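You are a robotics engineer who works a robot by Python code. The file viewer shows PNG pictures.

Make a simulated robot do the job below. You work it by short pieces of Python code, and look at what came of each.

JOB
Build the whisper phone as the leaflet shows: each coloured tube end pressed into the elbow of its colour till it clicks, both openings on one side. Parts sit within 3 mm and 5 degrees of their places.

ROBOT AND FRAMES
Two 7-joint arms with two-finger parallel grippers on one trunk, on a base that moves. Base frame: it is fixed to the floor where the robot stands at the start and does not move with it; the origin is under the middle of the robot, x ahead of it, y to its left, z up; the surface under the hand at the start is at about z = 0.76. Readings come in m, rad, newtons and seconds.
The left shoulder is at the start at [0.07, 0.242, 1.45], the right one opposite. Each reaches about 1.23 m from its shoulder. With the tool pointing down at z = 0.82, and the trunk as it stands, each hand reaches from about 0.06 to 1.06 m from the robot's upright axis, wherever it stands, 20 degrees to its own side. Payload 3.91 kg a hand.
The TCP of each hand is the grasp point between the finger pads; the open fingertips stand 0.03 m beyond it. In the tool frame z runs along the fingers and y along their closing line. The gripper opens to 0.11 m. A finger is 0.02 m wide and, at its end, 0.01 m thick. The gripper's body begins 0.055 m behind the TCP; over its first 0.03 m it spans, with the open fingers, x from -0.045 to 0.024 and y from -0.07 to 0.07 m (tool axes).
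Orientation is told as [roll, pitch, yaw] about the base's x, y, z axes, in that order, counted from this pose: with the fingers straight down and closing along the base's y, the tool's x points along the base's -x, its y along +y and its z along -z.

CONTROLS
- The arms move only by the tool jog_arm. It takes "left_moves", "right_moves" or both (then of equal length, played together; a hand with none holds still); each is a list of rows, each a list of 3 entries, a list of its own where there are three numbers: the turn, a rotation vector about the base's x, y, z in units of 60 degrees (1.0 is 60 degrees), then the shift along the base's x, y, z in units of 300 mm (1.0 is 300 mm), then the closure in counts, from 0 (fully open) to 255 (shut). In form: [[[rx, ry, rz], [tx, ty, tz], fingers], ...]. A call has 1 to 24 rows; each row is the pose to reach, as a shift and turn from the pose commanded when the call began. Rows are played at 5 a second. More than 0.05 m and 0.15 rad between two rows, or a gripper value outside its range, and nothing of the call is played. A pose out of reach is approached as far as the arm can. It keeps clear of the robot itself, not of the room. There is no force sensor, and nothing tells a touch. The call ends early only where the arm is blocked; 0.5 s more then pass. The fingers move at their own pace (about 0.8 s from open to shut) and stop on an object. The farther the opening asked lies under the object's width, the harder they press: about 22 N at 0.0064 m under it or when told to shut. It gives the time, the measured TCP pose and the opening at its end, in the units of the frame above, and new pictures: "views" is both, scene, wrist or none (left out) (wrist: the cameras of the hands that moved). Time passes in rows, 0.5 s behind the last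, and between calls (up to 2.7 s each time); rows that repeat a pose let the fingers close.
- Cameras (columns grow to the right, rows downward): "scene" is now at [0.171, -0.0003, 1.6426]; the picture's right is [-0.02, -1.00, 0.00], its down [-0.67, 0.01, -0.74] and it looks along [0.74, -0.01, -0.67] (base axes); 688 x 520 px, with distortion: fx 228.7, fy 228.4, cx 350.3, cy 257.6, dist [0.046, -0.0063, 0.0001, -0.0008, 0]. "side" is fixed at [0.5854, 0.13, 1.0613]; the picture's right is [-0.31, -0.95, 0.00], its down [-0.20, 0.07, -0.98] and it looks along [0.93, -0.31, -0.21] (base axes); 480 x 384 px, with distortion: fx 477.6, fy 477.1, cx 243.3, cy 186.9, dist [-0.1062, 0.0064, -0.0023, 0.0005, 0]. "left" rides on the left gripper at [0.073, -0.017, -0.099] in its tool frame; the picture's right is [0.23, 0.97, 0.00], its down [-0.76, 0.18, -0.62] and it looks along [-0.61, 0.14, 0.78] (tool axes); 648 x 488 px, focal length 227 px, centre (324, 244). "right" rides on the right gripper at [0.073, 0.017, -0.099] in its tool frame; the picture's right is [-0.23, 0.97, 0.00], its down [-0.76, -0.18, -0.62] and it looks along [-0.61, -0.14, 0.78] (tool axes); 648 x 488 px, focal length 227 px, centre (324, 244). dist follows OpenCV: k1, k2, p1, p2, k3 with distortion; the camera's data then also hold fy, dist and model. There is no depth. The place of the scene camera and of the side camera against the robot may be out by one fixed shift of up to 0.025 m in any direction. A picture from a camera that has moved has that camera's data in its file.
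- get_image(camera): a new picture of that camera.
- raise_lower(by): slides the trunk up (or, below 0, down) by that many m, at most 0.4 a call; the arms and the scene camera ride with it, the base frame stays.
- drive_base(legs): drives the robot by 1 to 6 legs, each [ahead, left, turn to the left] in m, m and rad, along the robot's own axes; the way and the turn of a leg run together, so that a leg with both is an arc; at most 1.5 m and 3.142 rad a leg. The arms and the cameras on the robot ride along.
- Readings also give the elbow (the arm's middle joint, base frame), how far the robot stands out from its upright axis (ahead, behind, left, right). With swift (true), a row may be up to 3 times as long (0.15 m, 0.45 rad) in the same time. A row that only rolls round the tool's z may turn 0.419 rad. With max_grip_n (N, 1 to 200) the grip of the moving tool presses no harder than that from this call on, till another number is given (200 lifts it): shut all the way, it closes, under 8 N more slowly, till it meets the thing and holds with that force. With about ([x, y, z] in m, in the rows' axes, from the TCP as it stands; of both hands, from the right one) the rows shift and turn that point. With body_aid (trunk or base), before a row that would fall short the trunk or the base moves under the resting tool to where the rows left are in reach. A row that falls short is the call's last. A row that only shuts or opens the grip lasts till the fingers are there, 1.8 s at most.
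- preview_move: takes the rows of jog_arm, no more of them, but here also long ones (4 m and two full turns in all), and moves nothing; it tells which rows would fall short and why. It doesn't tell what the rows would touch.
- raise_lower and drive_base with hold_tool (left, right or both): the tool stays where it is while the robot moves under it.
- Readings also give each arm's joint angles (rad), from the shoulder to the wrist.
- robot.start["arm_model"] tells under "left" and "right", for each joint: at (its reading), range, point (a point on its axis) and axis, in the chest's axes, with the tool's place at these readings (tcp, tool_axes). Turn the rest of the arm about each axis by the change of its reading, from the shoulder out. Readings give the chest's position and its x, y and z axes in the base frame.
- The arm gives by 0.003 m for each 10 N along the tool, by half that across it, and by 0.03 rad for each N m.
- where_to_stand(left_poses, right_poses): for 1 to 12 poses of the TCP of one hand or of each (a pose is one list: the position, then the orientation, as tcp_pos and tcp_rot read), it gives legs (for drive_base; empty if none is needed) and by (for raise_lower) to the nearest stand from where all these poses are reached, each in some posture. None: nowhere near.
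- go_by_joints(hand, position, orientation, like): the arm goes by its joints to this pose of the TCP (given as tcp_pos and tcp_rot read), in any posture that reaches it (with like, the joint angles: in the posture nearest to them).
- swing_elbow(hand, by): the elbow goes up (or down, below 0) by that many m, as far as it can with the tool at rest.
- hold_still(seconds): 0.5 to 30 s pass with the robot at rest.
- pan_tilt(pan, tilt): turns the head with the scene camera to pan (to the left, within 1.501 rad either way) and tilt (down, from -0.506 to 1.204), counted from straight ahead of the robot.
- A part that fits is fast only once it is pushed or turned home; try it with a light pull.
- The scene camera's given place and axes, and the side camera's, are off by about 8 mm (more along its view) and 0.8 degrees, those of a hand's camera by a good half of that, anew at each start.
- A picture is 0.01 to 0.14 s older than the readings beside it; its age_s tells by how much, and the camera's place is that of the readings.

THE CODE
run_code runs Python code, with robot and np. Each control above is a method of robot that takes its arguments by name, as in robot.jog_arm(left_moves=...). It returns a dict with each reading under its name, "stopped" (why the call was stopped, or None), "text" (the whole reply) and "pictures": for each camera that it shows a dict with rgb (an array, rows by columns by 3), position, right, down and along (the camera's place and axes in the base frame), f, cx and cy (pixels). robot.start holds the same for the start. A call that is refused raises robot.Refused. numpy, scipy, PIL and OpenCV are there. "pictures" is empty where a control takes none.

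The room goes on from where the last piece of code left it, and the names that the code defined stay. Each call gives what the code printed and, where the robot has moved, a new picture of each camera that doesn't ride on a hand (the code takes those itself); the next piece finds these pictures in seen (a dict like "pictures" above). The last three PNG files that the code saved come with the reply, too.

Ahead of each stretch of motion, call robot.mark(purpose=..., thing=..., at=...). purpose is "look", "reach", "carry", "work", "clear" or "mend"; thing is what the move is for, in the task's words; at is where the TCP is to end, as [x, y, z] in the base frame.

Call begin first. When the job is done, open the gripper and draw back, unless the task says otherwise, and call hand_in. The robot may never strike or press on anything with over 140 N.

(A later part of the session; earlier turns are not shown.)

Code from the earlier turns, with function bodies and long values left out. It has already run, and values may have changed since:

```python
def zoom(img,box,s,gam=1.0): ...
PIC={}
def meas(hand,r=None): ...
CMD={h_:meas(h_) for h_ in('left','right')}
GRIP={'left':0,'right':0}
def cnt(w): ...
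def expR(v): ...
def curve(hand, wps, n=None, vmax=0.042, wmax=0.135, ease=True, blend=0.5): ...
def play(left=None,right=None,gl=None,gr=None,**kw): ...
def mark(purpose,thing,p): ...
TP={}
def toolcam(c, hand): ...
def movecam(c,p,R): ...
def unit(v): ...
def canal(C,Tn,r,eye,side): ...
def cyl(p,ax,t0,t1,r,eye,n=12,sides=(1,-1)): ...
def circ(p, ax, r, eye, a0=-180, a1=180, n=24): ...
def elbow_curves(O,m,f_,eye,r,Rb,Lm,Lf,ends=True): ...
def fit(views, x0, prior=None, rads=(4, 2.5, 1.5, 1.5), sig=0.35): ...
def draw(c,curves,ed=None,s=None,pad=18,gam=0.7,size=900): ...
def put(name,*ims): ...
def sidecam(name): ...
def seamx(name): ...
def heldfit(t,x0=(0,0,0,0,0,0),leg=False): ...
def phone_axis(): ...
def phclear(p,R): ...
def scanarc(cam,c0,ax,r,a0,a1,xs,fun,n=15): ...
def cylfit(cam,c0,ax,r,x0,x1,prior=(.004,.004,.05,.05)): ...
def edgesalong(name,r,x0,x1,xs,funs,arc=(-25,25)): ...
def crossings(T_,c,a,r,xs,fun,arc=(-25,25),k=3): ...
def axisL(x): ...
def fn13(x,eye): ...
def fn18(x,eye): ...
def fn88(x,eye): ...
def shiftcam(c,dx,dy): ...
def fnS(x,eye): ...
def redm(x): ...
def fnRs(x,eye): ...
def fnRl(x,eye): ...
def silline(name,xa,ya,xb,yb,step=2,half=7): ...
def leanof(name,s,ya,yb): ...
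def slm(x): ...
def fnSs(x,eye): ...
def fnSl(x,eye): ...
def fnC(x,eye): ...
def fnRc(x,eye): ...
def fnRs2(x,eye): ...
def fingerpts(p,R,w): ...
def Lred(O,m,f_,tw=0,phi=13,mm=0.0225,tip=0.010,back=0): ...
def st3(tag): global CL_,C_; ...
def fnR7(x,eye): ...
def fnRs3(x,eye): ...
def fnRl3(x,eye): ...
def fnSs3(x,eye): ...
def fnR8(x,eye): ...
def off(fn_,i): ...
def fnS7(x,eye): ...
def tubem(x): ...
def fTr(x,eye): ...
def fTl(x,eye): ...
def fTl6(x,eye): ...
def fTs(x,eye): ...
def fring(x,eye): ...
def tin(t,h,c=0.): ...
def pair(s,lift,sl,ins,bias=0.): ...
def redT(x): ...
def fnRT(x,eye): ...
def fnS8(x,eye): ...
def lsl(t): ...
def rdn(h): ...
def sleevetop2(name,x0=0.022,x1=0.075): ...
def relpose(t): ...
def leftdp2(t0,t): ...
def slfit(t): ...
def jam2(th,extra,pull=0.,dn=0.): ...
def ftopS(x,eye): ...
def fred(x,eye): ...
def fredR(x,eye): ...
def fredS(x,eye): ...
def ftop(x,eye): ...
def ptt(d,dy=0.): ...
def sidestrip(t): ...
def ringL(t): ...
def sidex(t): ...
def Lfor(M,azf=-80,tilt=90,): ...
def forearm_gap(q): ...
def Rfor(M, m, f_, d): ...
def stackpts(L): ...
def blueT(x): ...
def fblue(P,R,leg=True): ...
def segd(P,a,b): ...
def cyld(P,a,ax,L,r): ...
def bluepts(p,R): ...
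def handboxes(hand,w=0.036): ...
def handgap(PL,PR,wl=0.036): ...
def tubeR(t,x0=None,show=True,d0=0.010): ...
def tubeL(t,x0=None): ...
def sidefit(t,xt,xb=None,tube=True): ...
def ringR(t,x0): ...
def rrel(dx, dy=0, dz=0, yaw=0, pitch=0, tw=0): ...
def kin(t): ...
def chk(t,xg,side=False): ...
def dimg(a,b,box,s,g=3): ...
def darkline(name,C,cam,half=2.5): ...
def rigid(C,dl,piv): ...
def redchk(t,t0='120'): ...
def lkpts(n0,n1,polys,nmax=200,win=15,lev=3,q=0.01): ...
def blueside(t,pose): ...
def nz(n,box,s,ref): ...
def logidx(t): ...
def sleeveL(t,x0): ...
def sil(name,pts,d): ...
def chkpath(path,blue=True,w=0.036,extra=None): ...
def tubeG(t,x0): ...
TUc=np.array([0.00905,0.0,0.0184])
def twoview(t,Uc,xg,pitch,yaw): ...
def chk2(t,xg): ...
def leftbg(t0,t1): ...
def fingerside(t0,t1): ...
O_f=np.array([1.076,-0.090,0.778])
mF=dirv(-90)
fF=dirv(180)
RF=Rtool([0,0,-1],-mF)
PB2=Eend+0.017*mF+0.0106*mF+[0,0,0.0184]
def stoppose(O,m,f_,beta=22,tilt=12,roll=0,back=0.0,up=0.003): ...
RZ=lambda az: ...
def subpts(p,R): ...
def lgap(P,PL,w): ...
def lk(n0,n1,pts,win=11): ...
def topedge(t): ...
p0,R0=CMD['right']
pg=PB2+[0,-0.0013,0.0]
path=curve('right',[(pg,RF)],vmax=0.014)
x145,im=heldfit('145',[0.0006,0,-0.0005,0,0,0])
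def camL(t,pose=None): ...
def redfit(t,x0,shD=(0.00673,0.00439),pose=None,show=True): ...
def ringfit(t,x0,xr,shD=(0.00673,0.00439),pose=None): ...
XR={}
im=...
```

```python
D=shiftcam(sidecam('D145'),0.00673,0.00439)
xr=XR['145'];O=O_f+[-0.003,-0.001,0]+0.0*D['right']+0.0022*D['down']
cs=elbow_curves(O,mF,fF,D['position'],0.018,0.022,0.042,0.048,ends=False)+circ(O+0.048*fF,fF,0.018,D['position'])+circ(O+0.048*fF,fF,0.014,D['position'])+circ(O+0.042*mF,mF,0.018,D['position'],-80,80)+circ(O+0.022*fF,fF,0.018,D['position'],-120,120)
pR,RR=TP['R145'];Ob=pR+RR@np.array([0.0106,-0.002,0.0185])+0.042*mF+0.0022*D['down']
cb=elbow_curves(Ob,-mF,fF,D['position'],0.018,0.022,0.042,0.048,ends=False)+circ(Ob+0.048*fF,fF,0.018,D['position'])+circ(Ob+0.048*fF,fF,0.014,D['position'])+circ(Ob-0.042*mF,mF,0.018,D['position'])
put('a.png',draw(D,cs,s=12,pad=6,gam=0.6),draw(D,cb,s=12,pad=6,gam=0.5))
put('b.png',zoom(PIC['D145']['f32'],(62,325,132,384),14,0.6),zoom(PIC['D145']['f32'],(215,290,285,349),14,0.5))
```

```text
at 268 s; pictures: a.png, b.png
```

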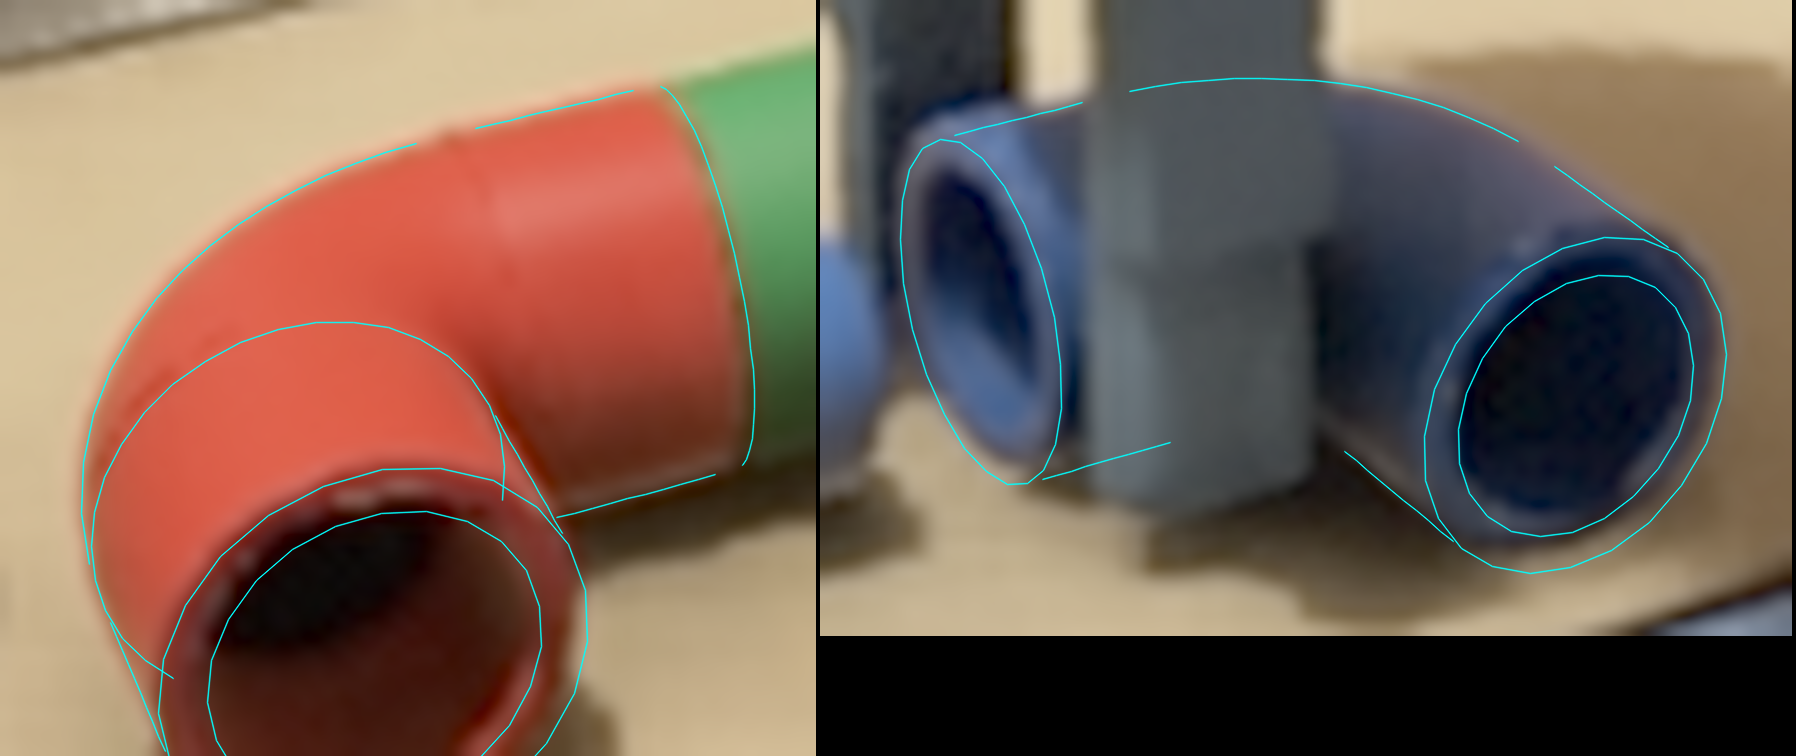

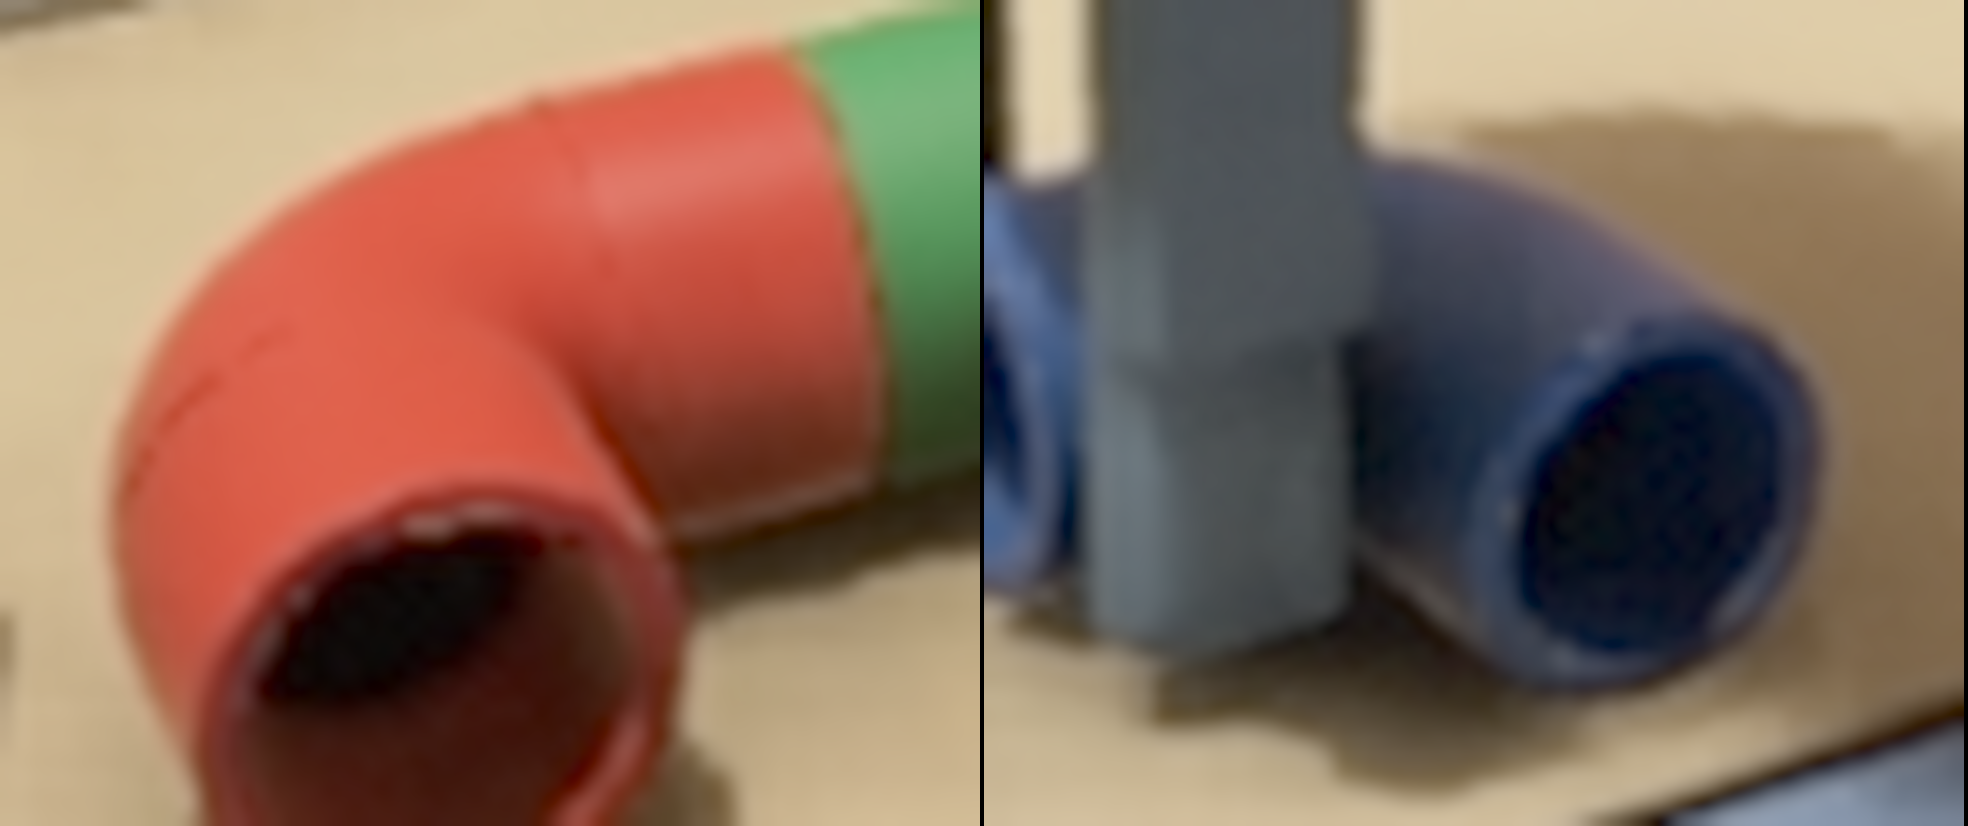

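```python
O_n=np.array([1.0742,-0.0905,0.778])
SP=stoppose(O_n,mF,fF,22,12,0,back=0.0035)[:2]
p0,R0=CMD['right'];pg=p0+R0@np.array([0,-0.002,0])
mark('reach','blue elbow',pg)
lp=curve('left',[SP],n=4)
play(left=lp,right=[(p0+R0@np.array([0,-0.001,0]),R0),(pg,R0),(pg,R0),(pg,R0)],gr=[GRIP['right'],GRIP['right'],255,255],max_grip_n=200)
st3('146')
x146,im=heldfit('146',[0.0006,0,-0.0005,0,0,0]);print(np.array([0.0100,0.0003,0.0187])+x146[:3],np.degrees(x146[3:6]),seamx('R146'))
xt,im2=tubeR('146',[0.020,0,0.0,0.005,0,0,0,0,0])
put('a.png',im,im2,zoom(PIC['L146']['rgb'],(280,30,400,280),3.5,0.7))
put('b.png',zoom(PIC['D146']['rgb'],(0,260,300,384),6,0.7))
```

```text
t 269.4 stopped: None stand [ 0.783  0.312 -0.597  1.45 ]
  left [ 1.0775 -0.0466  0.7901] err [-1.6 -0.6 -1.5] [-0.32  0.07  0.01] w 0.0001 q [-0.12   0.291 -0.716  1.738 -1.618  0.62   0.08 ] sw 15 clr 0.031 table
  right [ 1.0729 -0.2608  0.7957] err [-1.1  0.1 -0.7] [ 0.06  0.34 -0.08] w 0.0349 q [ 0.305  0.885 -0.895  1.878  0.784 -1.386  1.775] sw 72 clr 0.065 leaf
["left joints allow a turn about the tool's z of: [2.967, -2.967]", "right joints allow a turn about the tool's z of: [2.269, -5.061]"]
fit n 83 rms px 0.34 x(mm) [ 7.200e-01 -7.000e-01 -4.600e-01  1.845e+01  2.644e+01  7.010e+00
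  1.000e-02] sd [0.17 0.08 0.26 7.52 3.07 2.8  0.09]
[ 0.01072158 -0.00039678  0.01824061] [1.05734472 1.51494366 0.40189526] -8.90000000000003
fit n 115 rms px 0.28 x(mm) [ 19.71   0.55   0.52  -2.08 -23.34  -0.08  -0.64  -0.17  -0.09] sd [0.16 0.07 0.37 1.99 5.77 0.16 0.25 0.09 0.04]
at 269 s; pictures: scene, side, a.png, b.png
```

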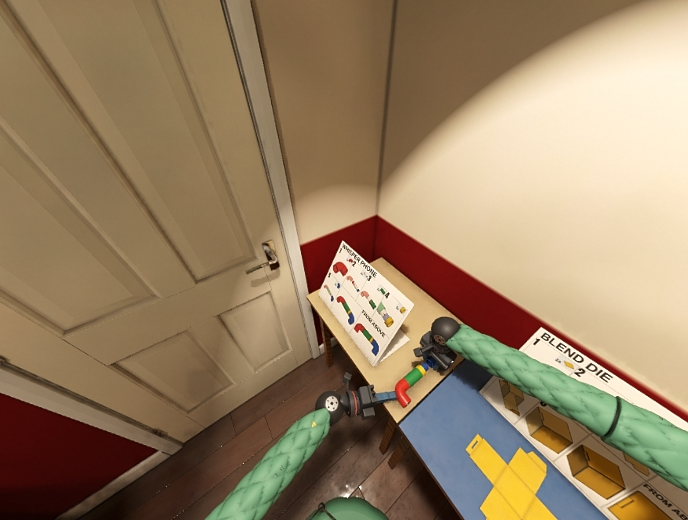

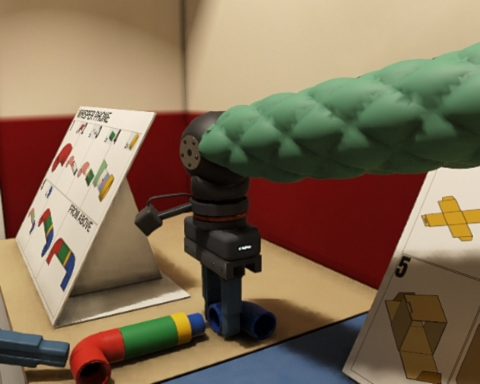

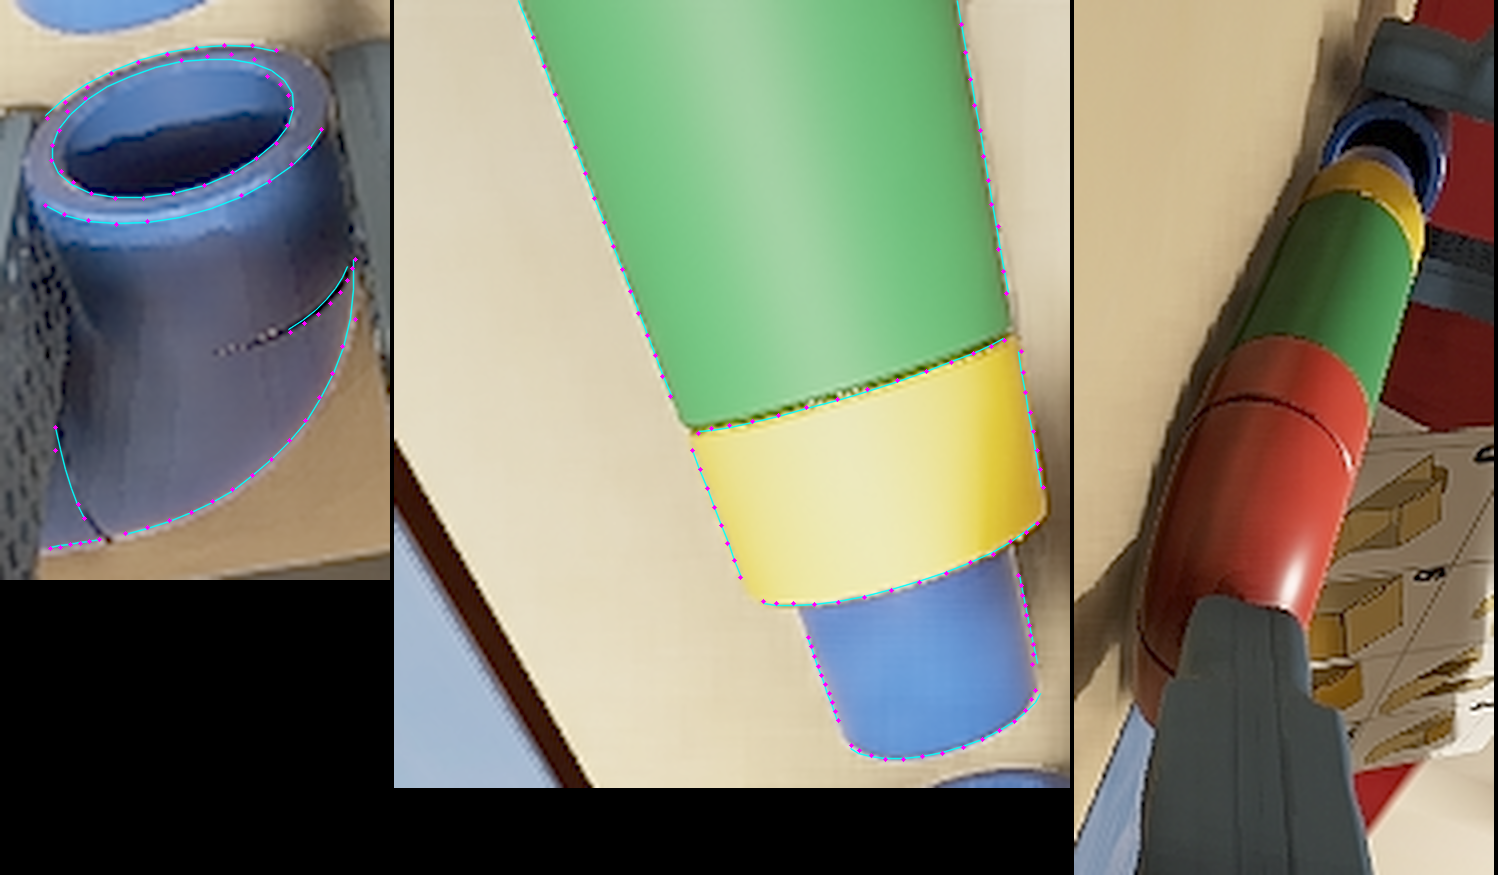

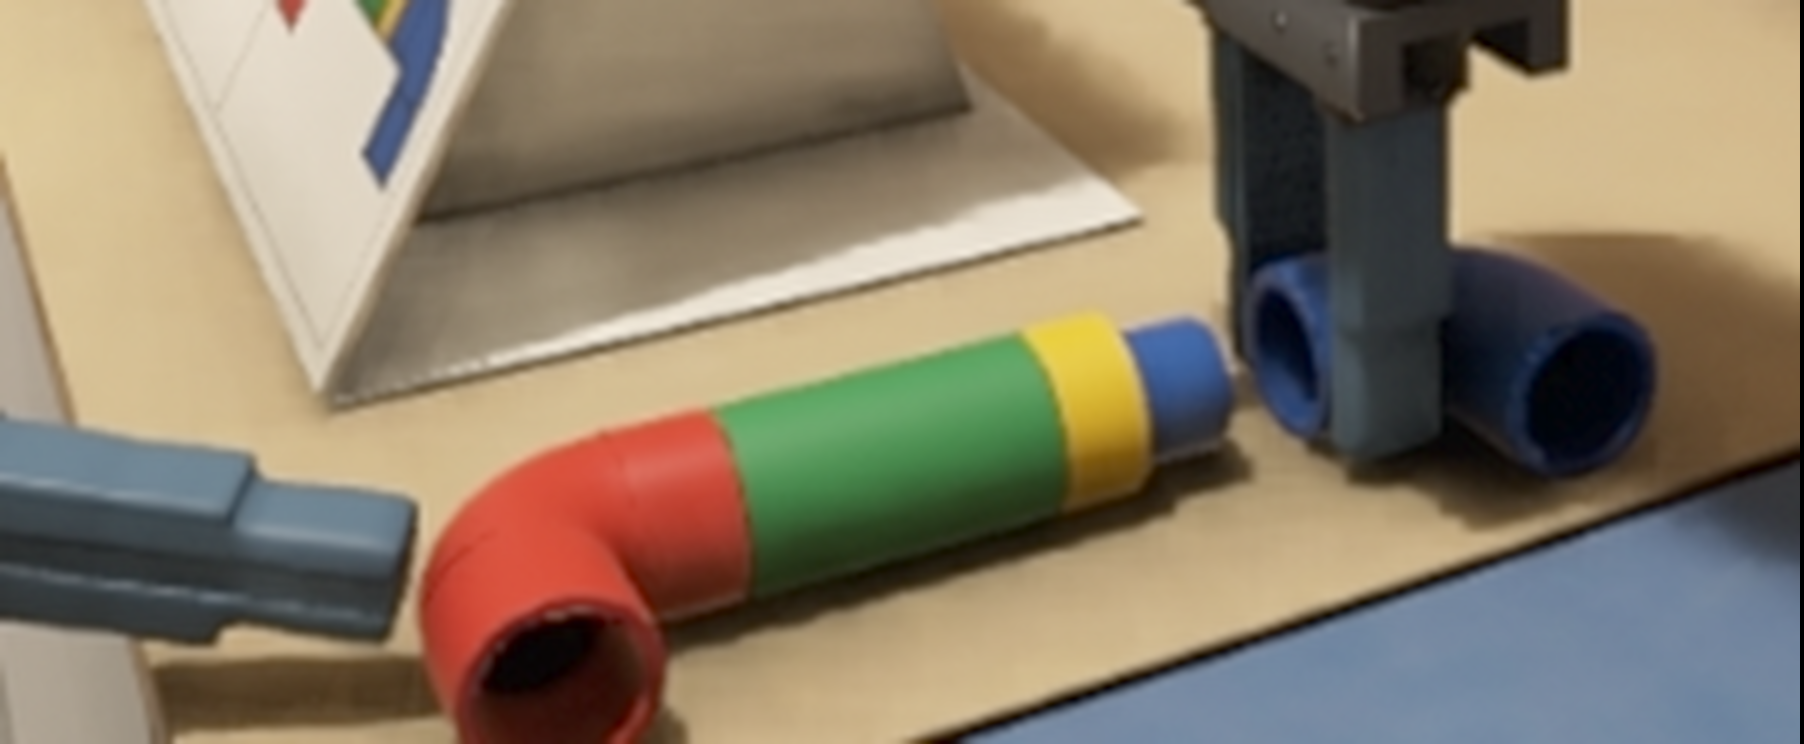

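```python
TUc_c=TUc.copy();TUc=np.array([0.0107,-0.0001,0.0182])
tg=rrel(0.0152,0.0005,0.0002,0.075)
mark('carry','blue elbow',tg[0])
play(right=curve('right',[tg],n=4))
st3('147')
def tubeonly(t,x0):
    T_=toolcam(PIC['R'+t],'right')
    def fn(x,eye):
        E=TUc+np.array([x[0],x[1],0.0]);a=unit(np.array([1,x[2],0]));Rg=E+(0.021+x[3])*a+np.array([0,x[4],-0.0006]);Sg=E+0.038*a+np.array([0,x[5],-0.0006])
        out=cyl(E,a,max(0.003,-x[0]+0.003),0.015,0.0135,eye,8)+(circ(E+0.0003*a,a,0.0135,eye,-60,60,12) if x0[0]>0.002 else [])
        out+=cyl(Rg,a,0.002,0.015,0.018,eye,8)+cyl(Sg,a,0.003,0.05,0.018,eye,24)+circ(Rg+0.0002*a,a,0.018,eye,-60,60,14)
        return out
    x,ED=fit([(T_,fn,None)],x0,prior=[.003,.003,.03,.0003,.0005,.0005],rads=(4,3,2,1.5,1.2))
    return x,draw(T_,fn(x,T_['position']),ED[0],s=4,pad=8,gam=0.6)
xq,im=tubeonly('147',[0.003,0,-0.077,0,0,0])
put('a.png',im,zoom(PIC['R147']['f32'],(270,160,370,245),9,0.6))
put('b.png',zoom(PIC['D147']['f32'],(160,290,240,350),12,0.6),zoom(PIC['L147']['f32'],(335,35,405,105),12,0.6))
```

```text
t 270.6 stopped: None stand [ 0.783  0.312 -0.597  1.45 ]
  left [ 1.0773 -0.0464  0.7902] err [-1.7 -0.5 -1.4] [-0.22  0.03  0.01] w 0.0001 q [-0.12   0.291 -0.716  1.738 -1.618  0.618  0.08 ] sw 15 clr 0.03 table
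  right [ 1.0723 -0.2448  0.7969] err [-1.4  0.9  0.7] [ 0.12  0.05 -0.13] w 0.0349 q [ 0.283  0.873 -0.883  1.901  0.763 -1.4    1.866] sw 71 clr 0.063 leaf
["right joints allow a turn about the tool's z of: [2.094, -5.236]"]
fit n 99 rms px 0.37 x(mm) [  3.19   0.5  -77.58  -0.62   0.11   0.21] sd [0.08 0.07 2.03 0.1  0.09 0.13]
at 271 s; pictures: scene, side, a.png, b.png
```

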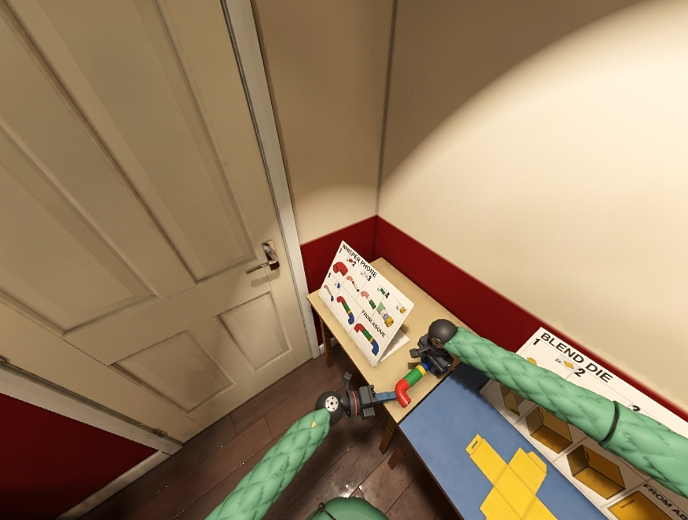

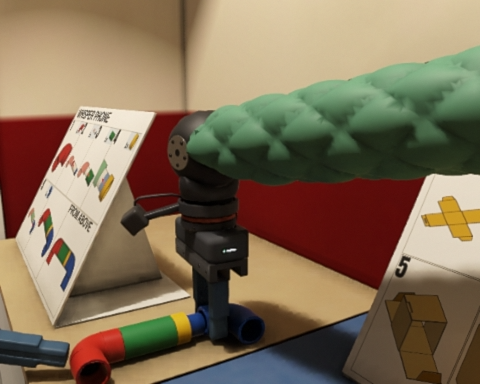

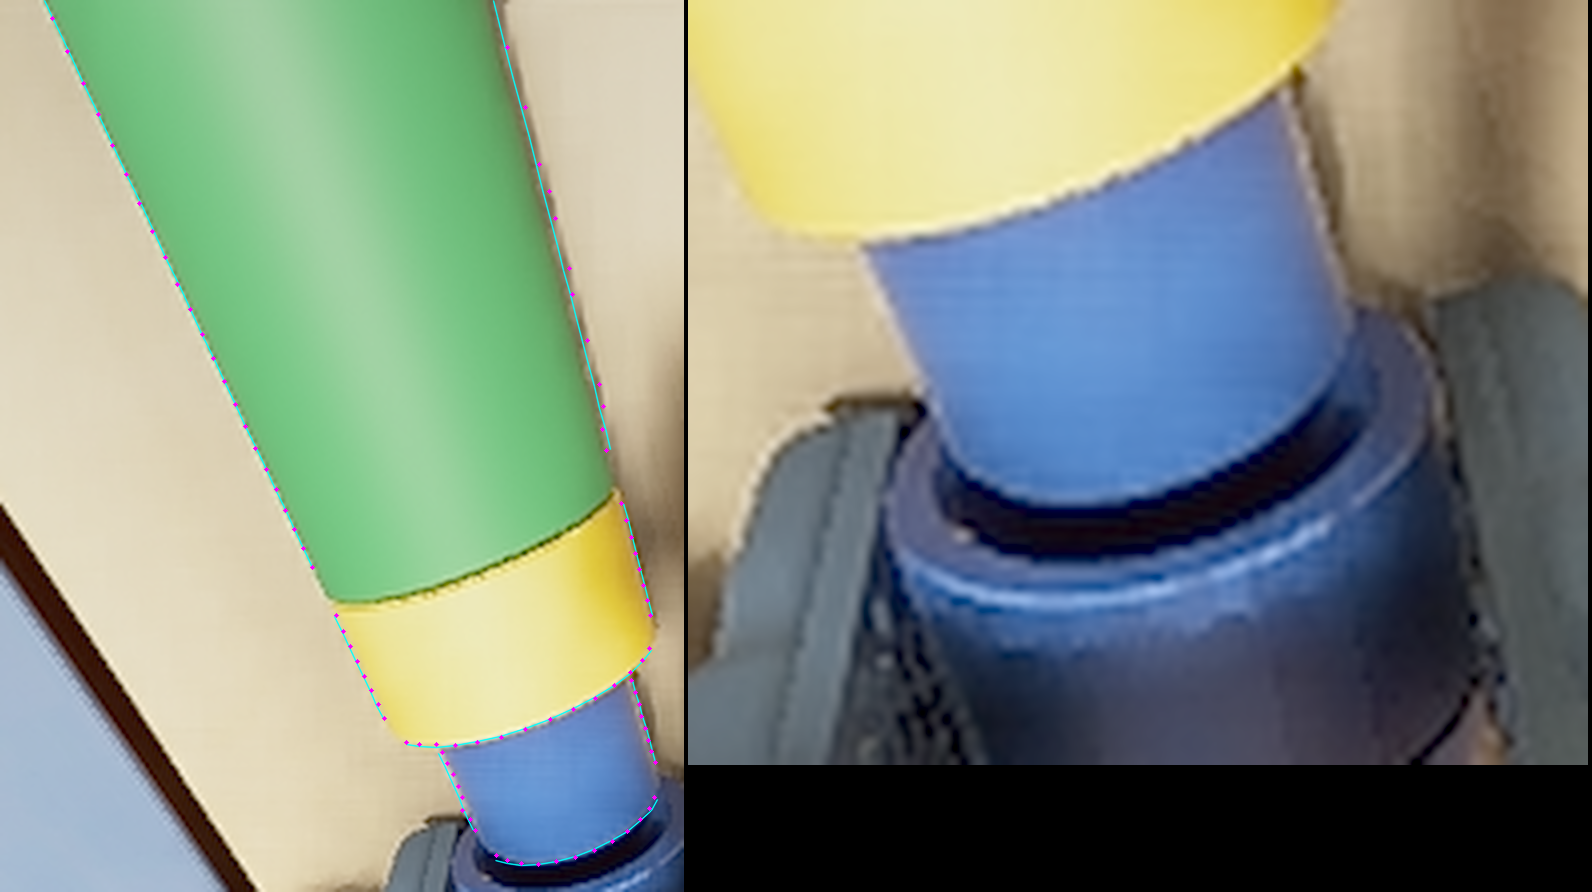

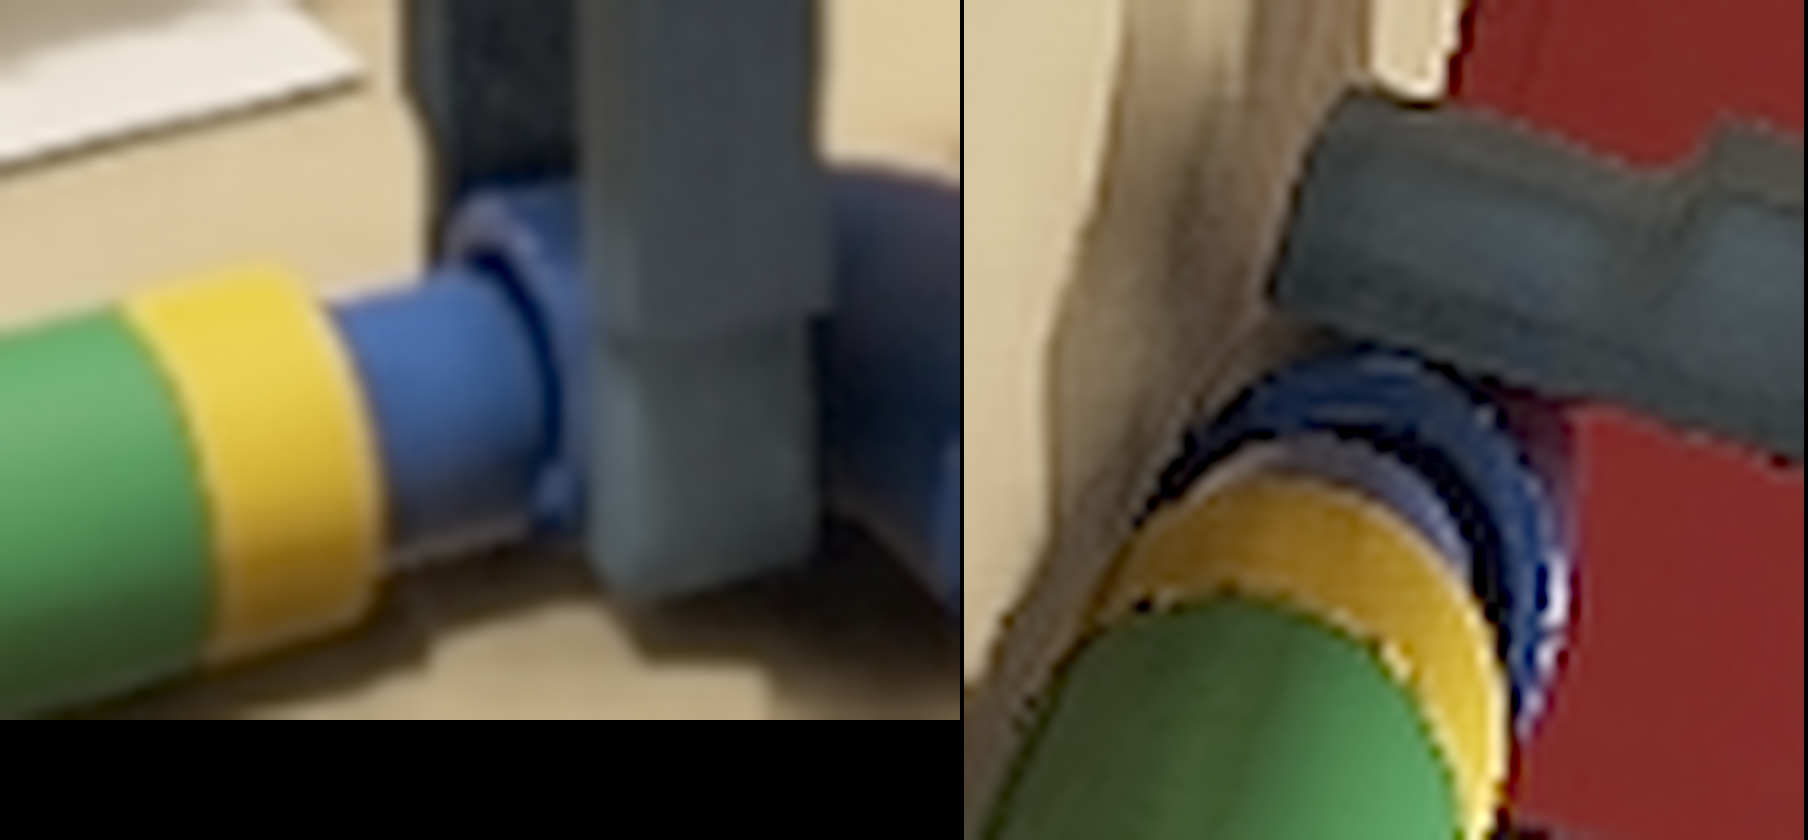

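```python
import inspect
st3('148')
print(sleevetop2('R148'),seamx('R148'))
x,im=tubeonly('148',[0.0032,0.0005,-0.077,0,0,0]);print(x)
put('a.png',zoom(PIC['R148']['f32'],(0,0,648,488),1.5,0.7),zoom(PIC['L148']['f32'],(0,0,648,488),1.5,0.7))
put('b.png',im)
put('c.png',zoom(PIC['D148']['f32'],(0,240,320,384),5,0.7))
print(meas('right',robot.hold_still.__self__.start) if False else '')
```

```text
51.60000000000085 -8.90000000000003
fit n 99 rms px 0.37 x(mm) [  3.19   0.5  -77.58  -0.62   0.11   0.21] sd [0.08 0.07 2.03 0.1  0.09 0.13]
[ 0.00319427  0.00050156 -0.07757677 -0.00061977  0.00010523  0.00020935]
at 271 s; pictures: a.png, b.png, c.png
```

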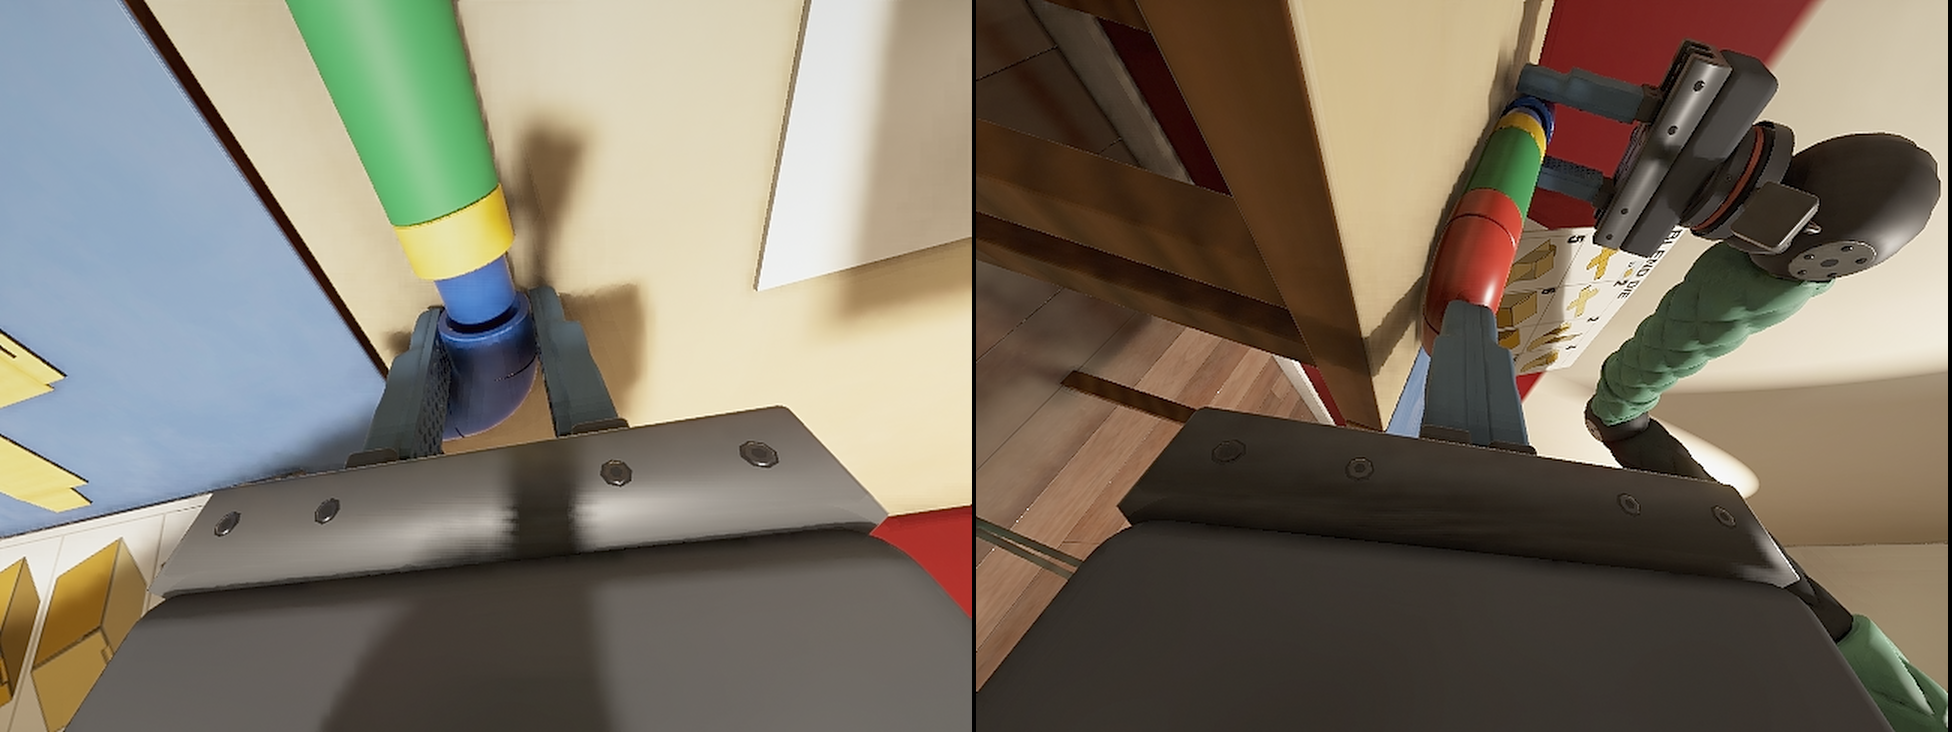

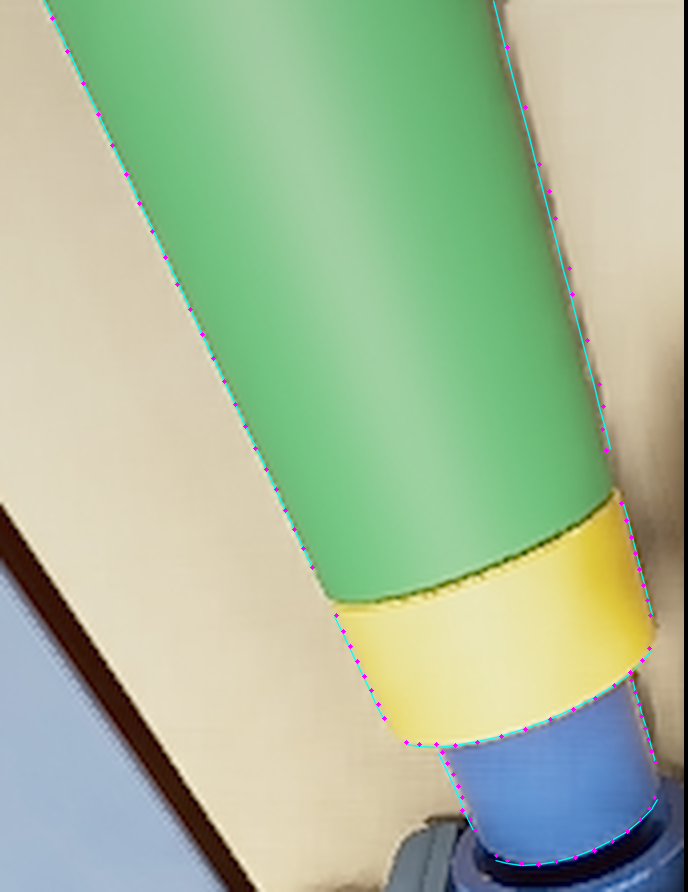

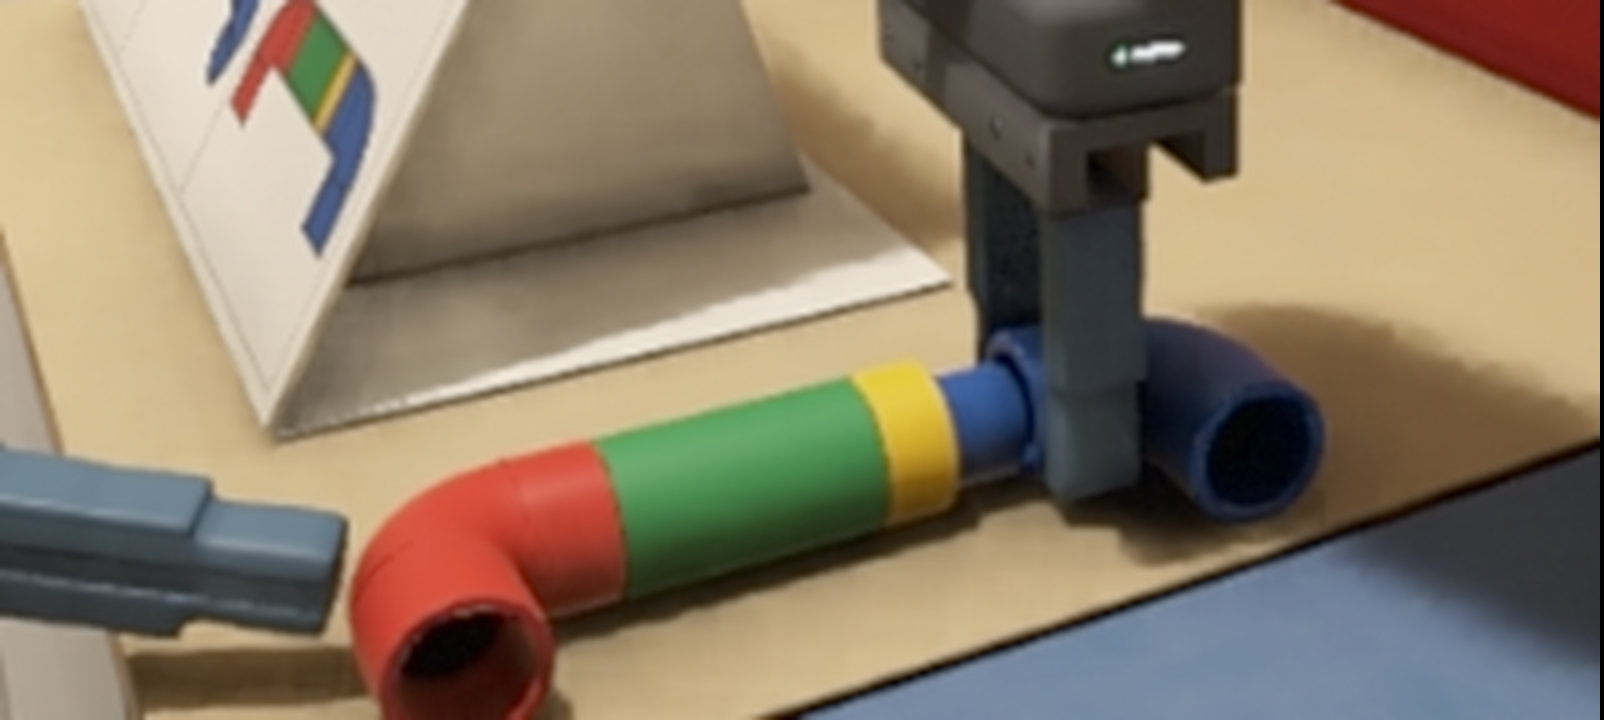

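```python
ps=[rrel(0.0022,0.0004,0.0005),rrel(0.0042,0.0004,0.0006),rrel(0.0062,0.00025,0.0006),rrel(0.0080,0.0001,0.0006)]
mark('carry','blue elbow onto the blue tube end',ps[-1][0])
r=play(right=ps)
st3('149')
print(sleevetop2('R149'),seamx('R149'))
x,im=tubeonly('149',[-0.0045,0.0003,-0.07,-0.0006,0,0]);print(x)
put('a.png',*dimg('R148','R149',(230,100,400,300),3.5))
put('b.png',im)
put('c.png',*dimg('D148','D149',(40,290,280,384),2.7))
```

```text
t 271.7 stopped: None stand [ 0.783  0.312 -0.598  1.45 ]
  left [ 1.0774 -0.0465  0.7901] err [-1.6 -0.5 -1.5] [-0.32  0.07  0.01] w 0.0001 q [-0.12   0.291 -0.716  1.738 -1.618  0.618  0.08 ] sw 15 clr 0.03 table
  right [ 1.0733 -0.2377  0.7971] err [-1.1  0.   1.5] [-0.   -0.06 -0.02] w 0.0349 q [ 0.281  0.864 -0.887  1.908  0.75  -1.405  1.876] sw 70 clr 0.059 leaf
["right joints allow a turn about the tool's z of: [2.094, -5.236]"]
44.15000000000063 -8.90000000000003
fit n 82 rms px 0.33 x(mm) [ -4.62   0.12 -62.69  -0.6   -0.61  -0.  ] sd [0.3  0.06 2.75 0.3  0.09 0.16]
[-4.62260220e-03  1.21076520e-04 -6.26912993e-02 -6.01078303e-04
 -6.12496649e-04 -1.47407158e-06]
at 272 s; pictures: scene, side, a.png, b.png, c.png
```

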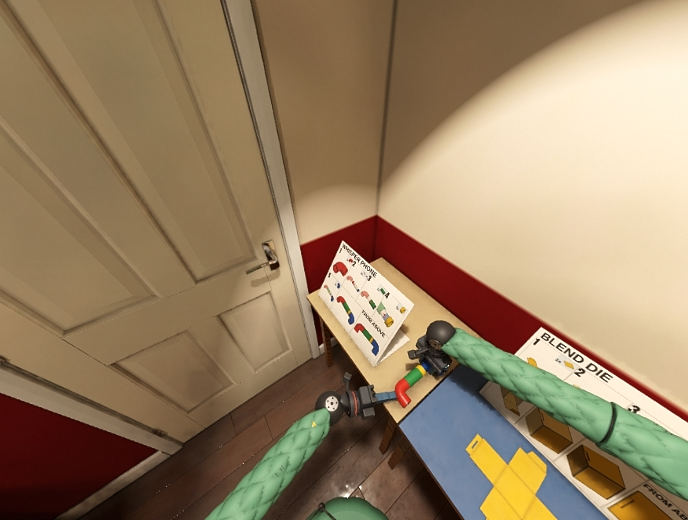

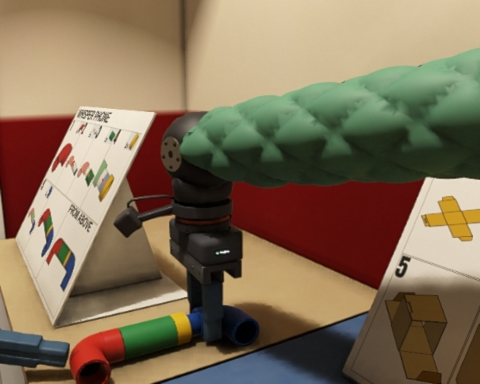

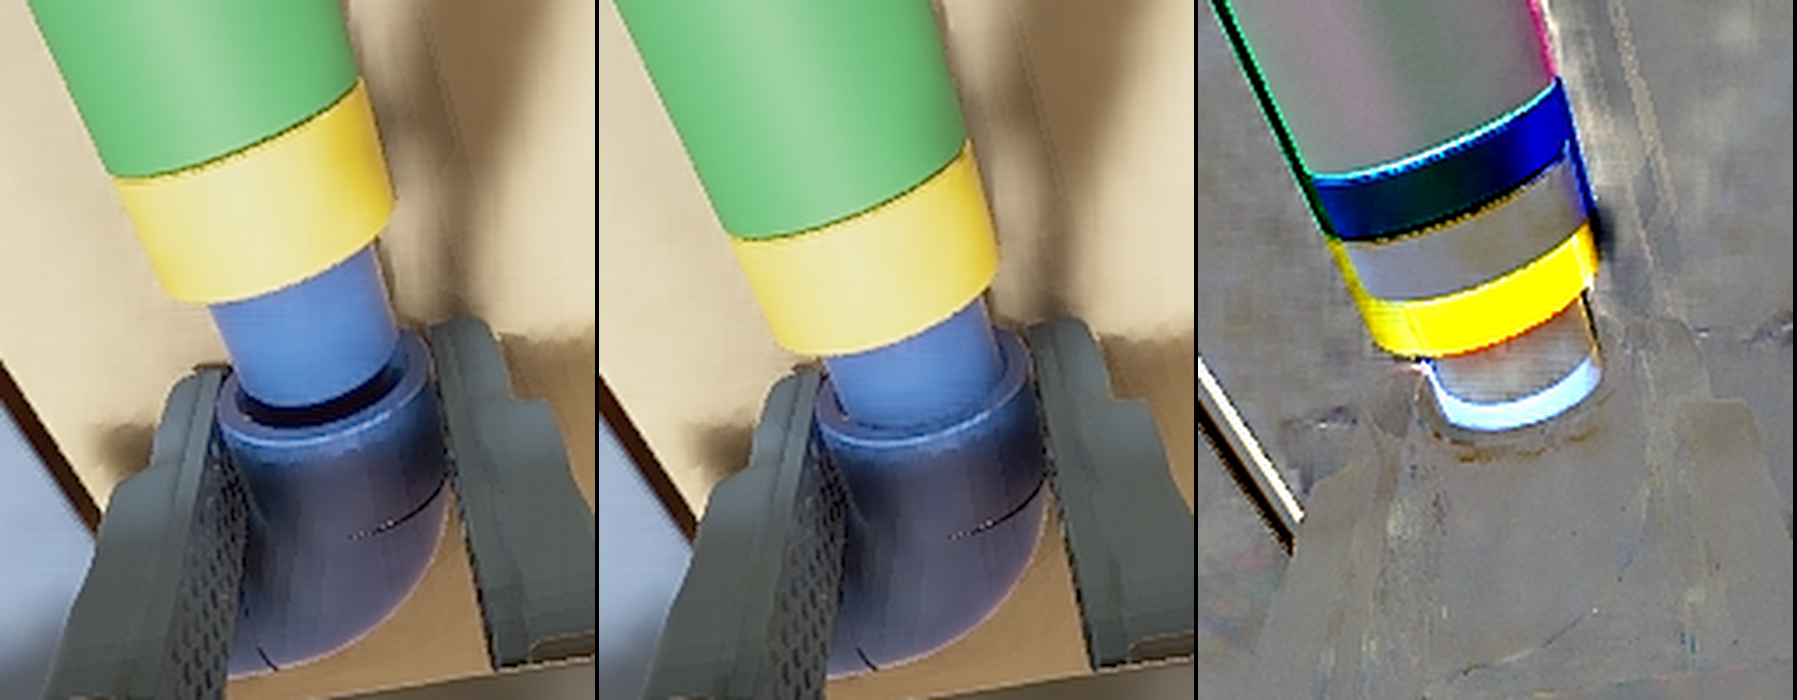

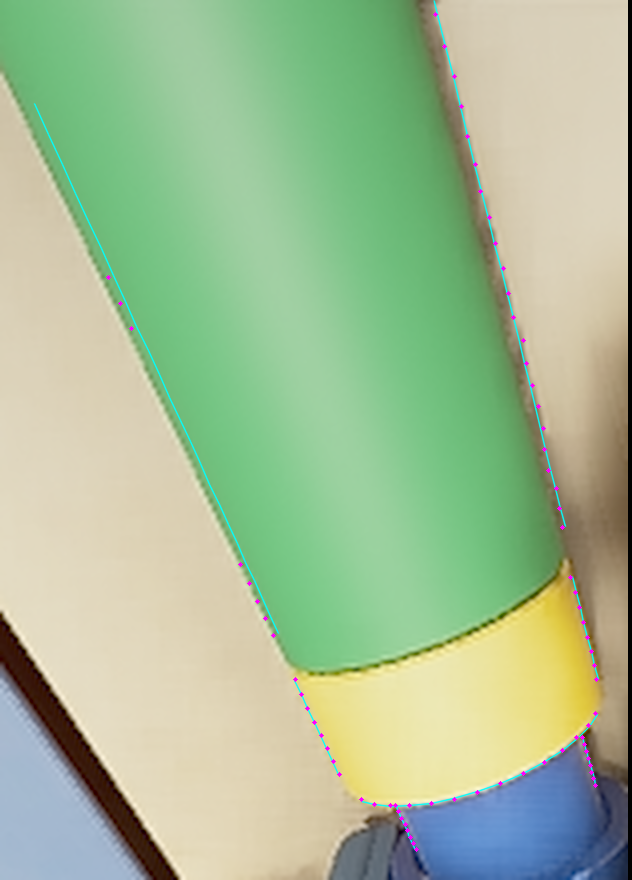

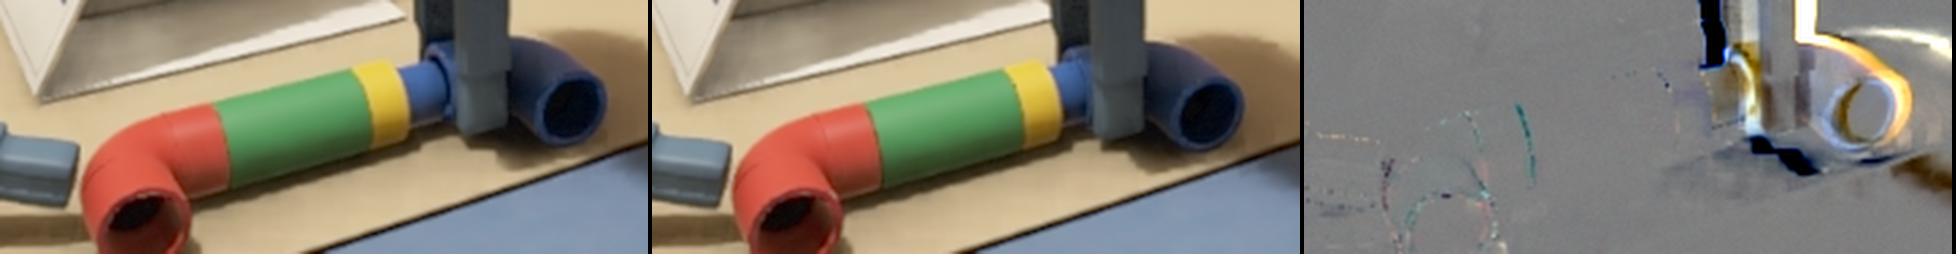

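```python
ps=[rrel(s,-0.076*s,-0.0003*min(1,s/0.004),yaw=-0.076*y) for s,y in [(0.001,0.35),(0.003,0.75),(0.006,1),(0.009,1),(0.0115,1)]]
mark('work','blue elbow onto the blue tube end',ps[-1][0])
r=play(right=ps)
st3('150')
print(sleevetop2('R150'),seamx('R150'))
put('a.png',*dimg('R149','R150',(200,0,400,300),3))
put('b.png',*dimg('L149','L150',(270,30,420,260),4))
put('c.png',*dimg('D149','D150',(40,290,280,384),2.7))
```

```text
t 272.9 stopped: None stand [ 0.783  0.312 -0.598  1.45 ]
  left [ 1.0774 -0.0465  0.7902] err [-1.7 -0.6 -1.4] [-0.22  0.03  0.01] w 0.0001 q [-0.12   0.291 -0.716  1.738 -1.618  0.618  0.08 ] sw 15 clr 0.031 table
  right [ 1.0755 -0.226   0.7972] err [0.3 0.2 1.3] [-0.4   0.23 -0.02] w 0.0349 q [ 0.29   0.859 -0.909  1.918  0.738 -1.412  1.826] sw 70 clr 0.055 leaf
["right joints allow a turn about the tool's z of: [2.269, -5.236]"]
31.55000000000027 -8.90000000000003
at 273 s; pictures: scene, side, a.png, b.png, c.png
```

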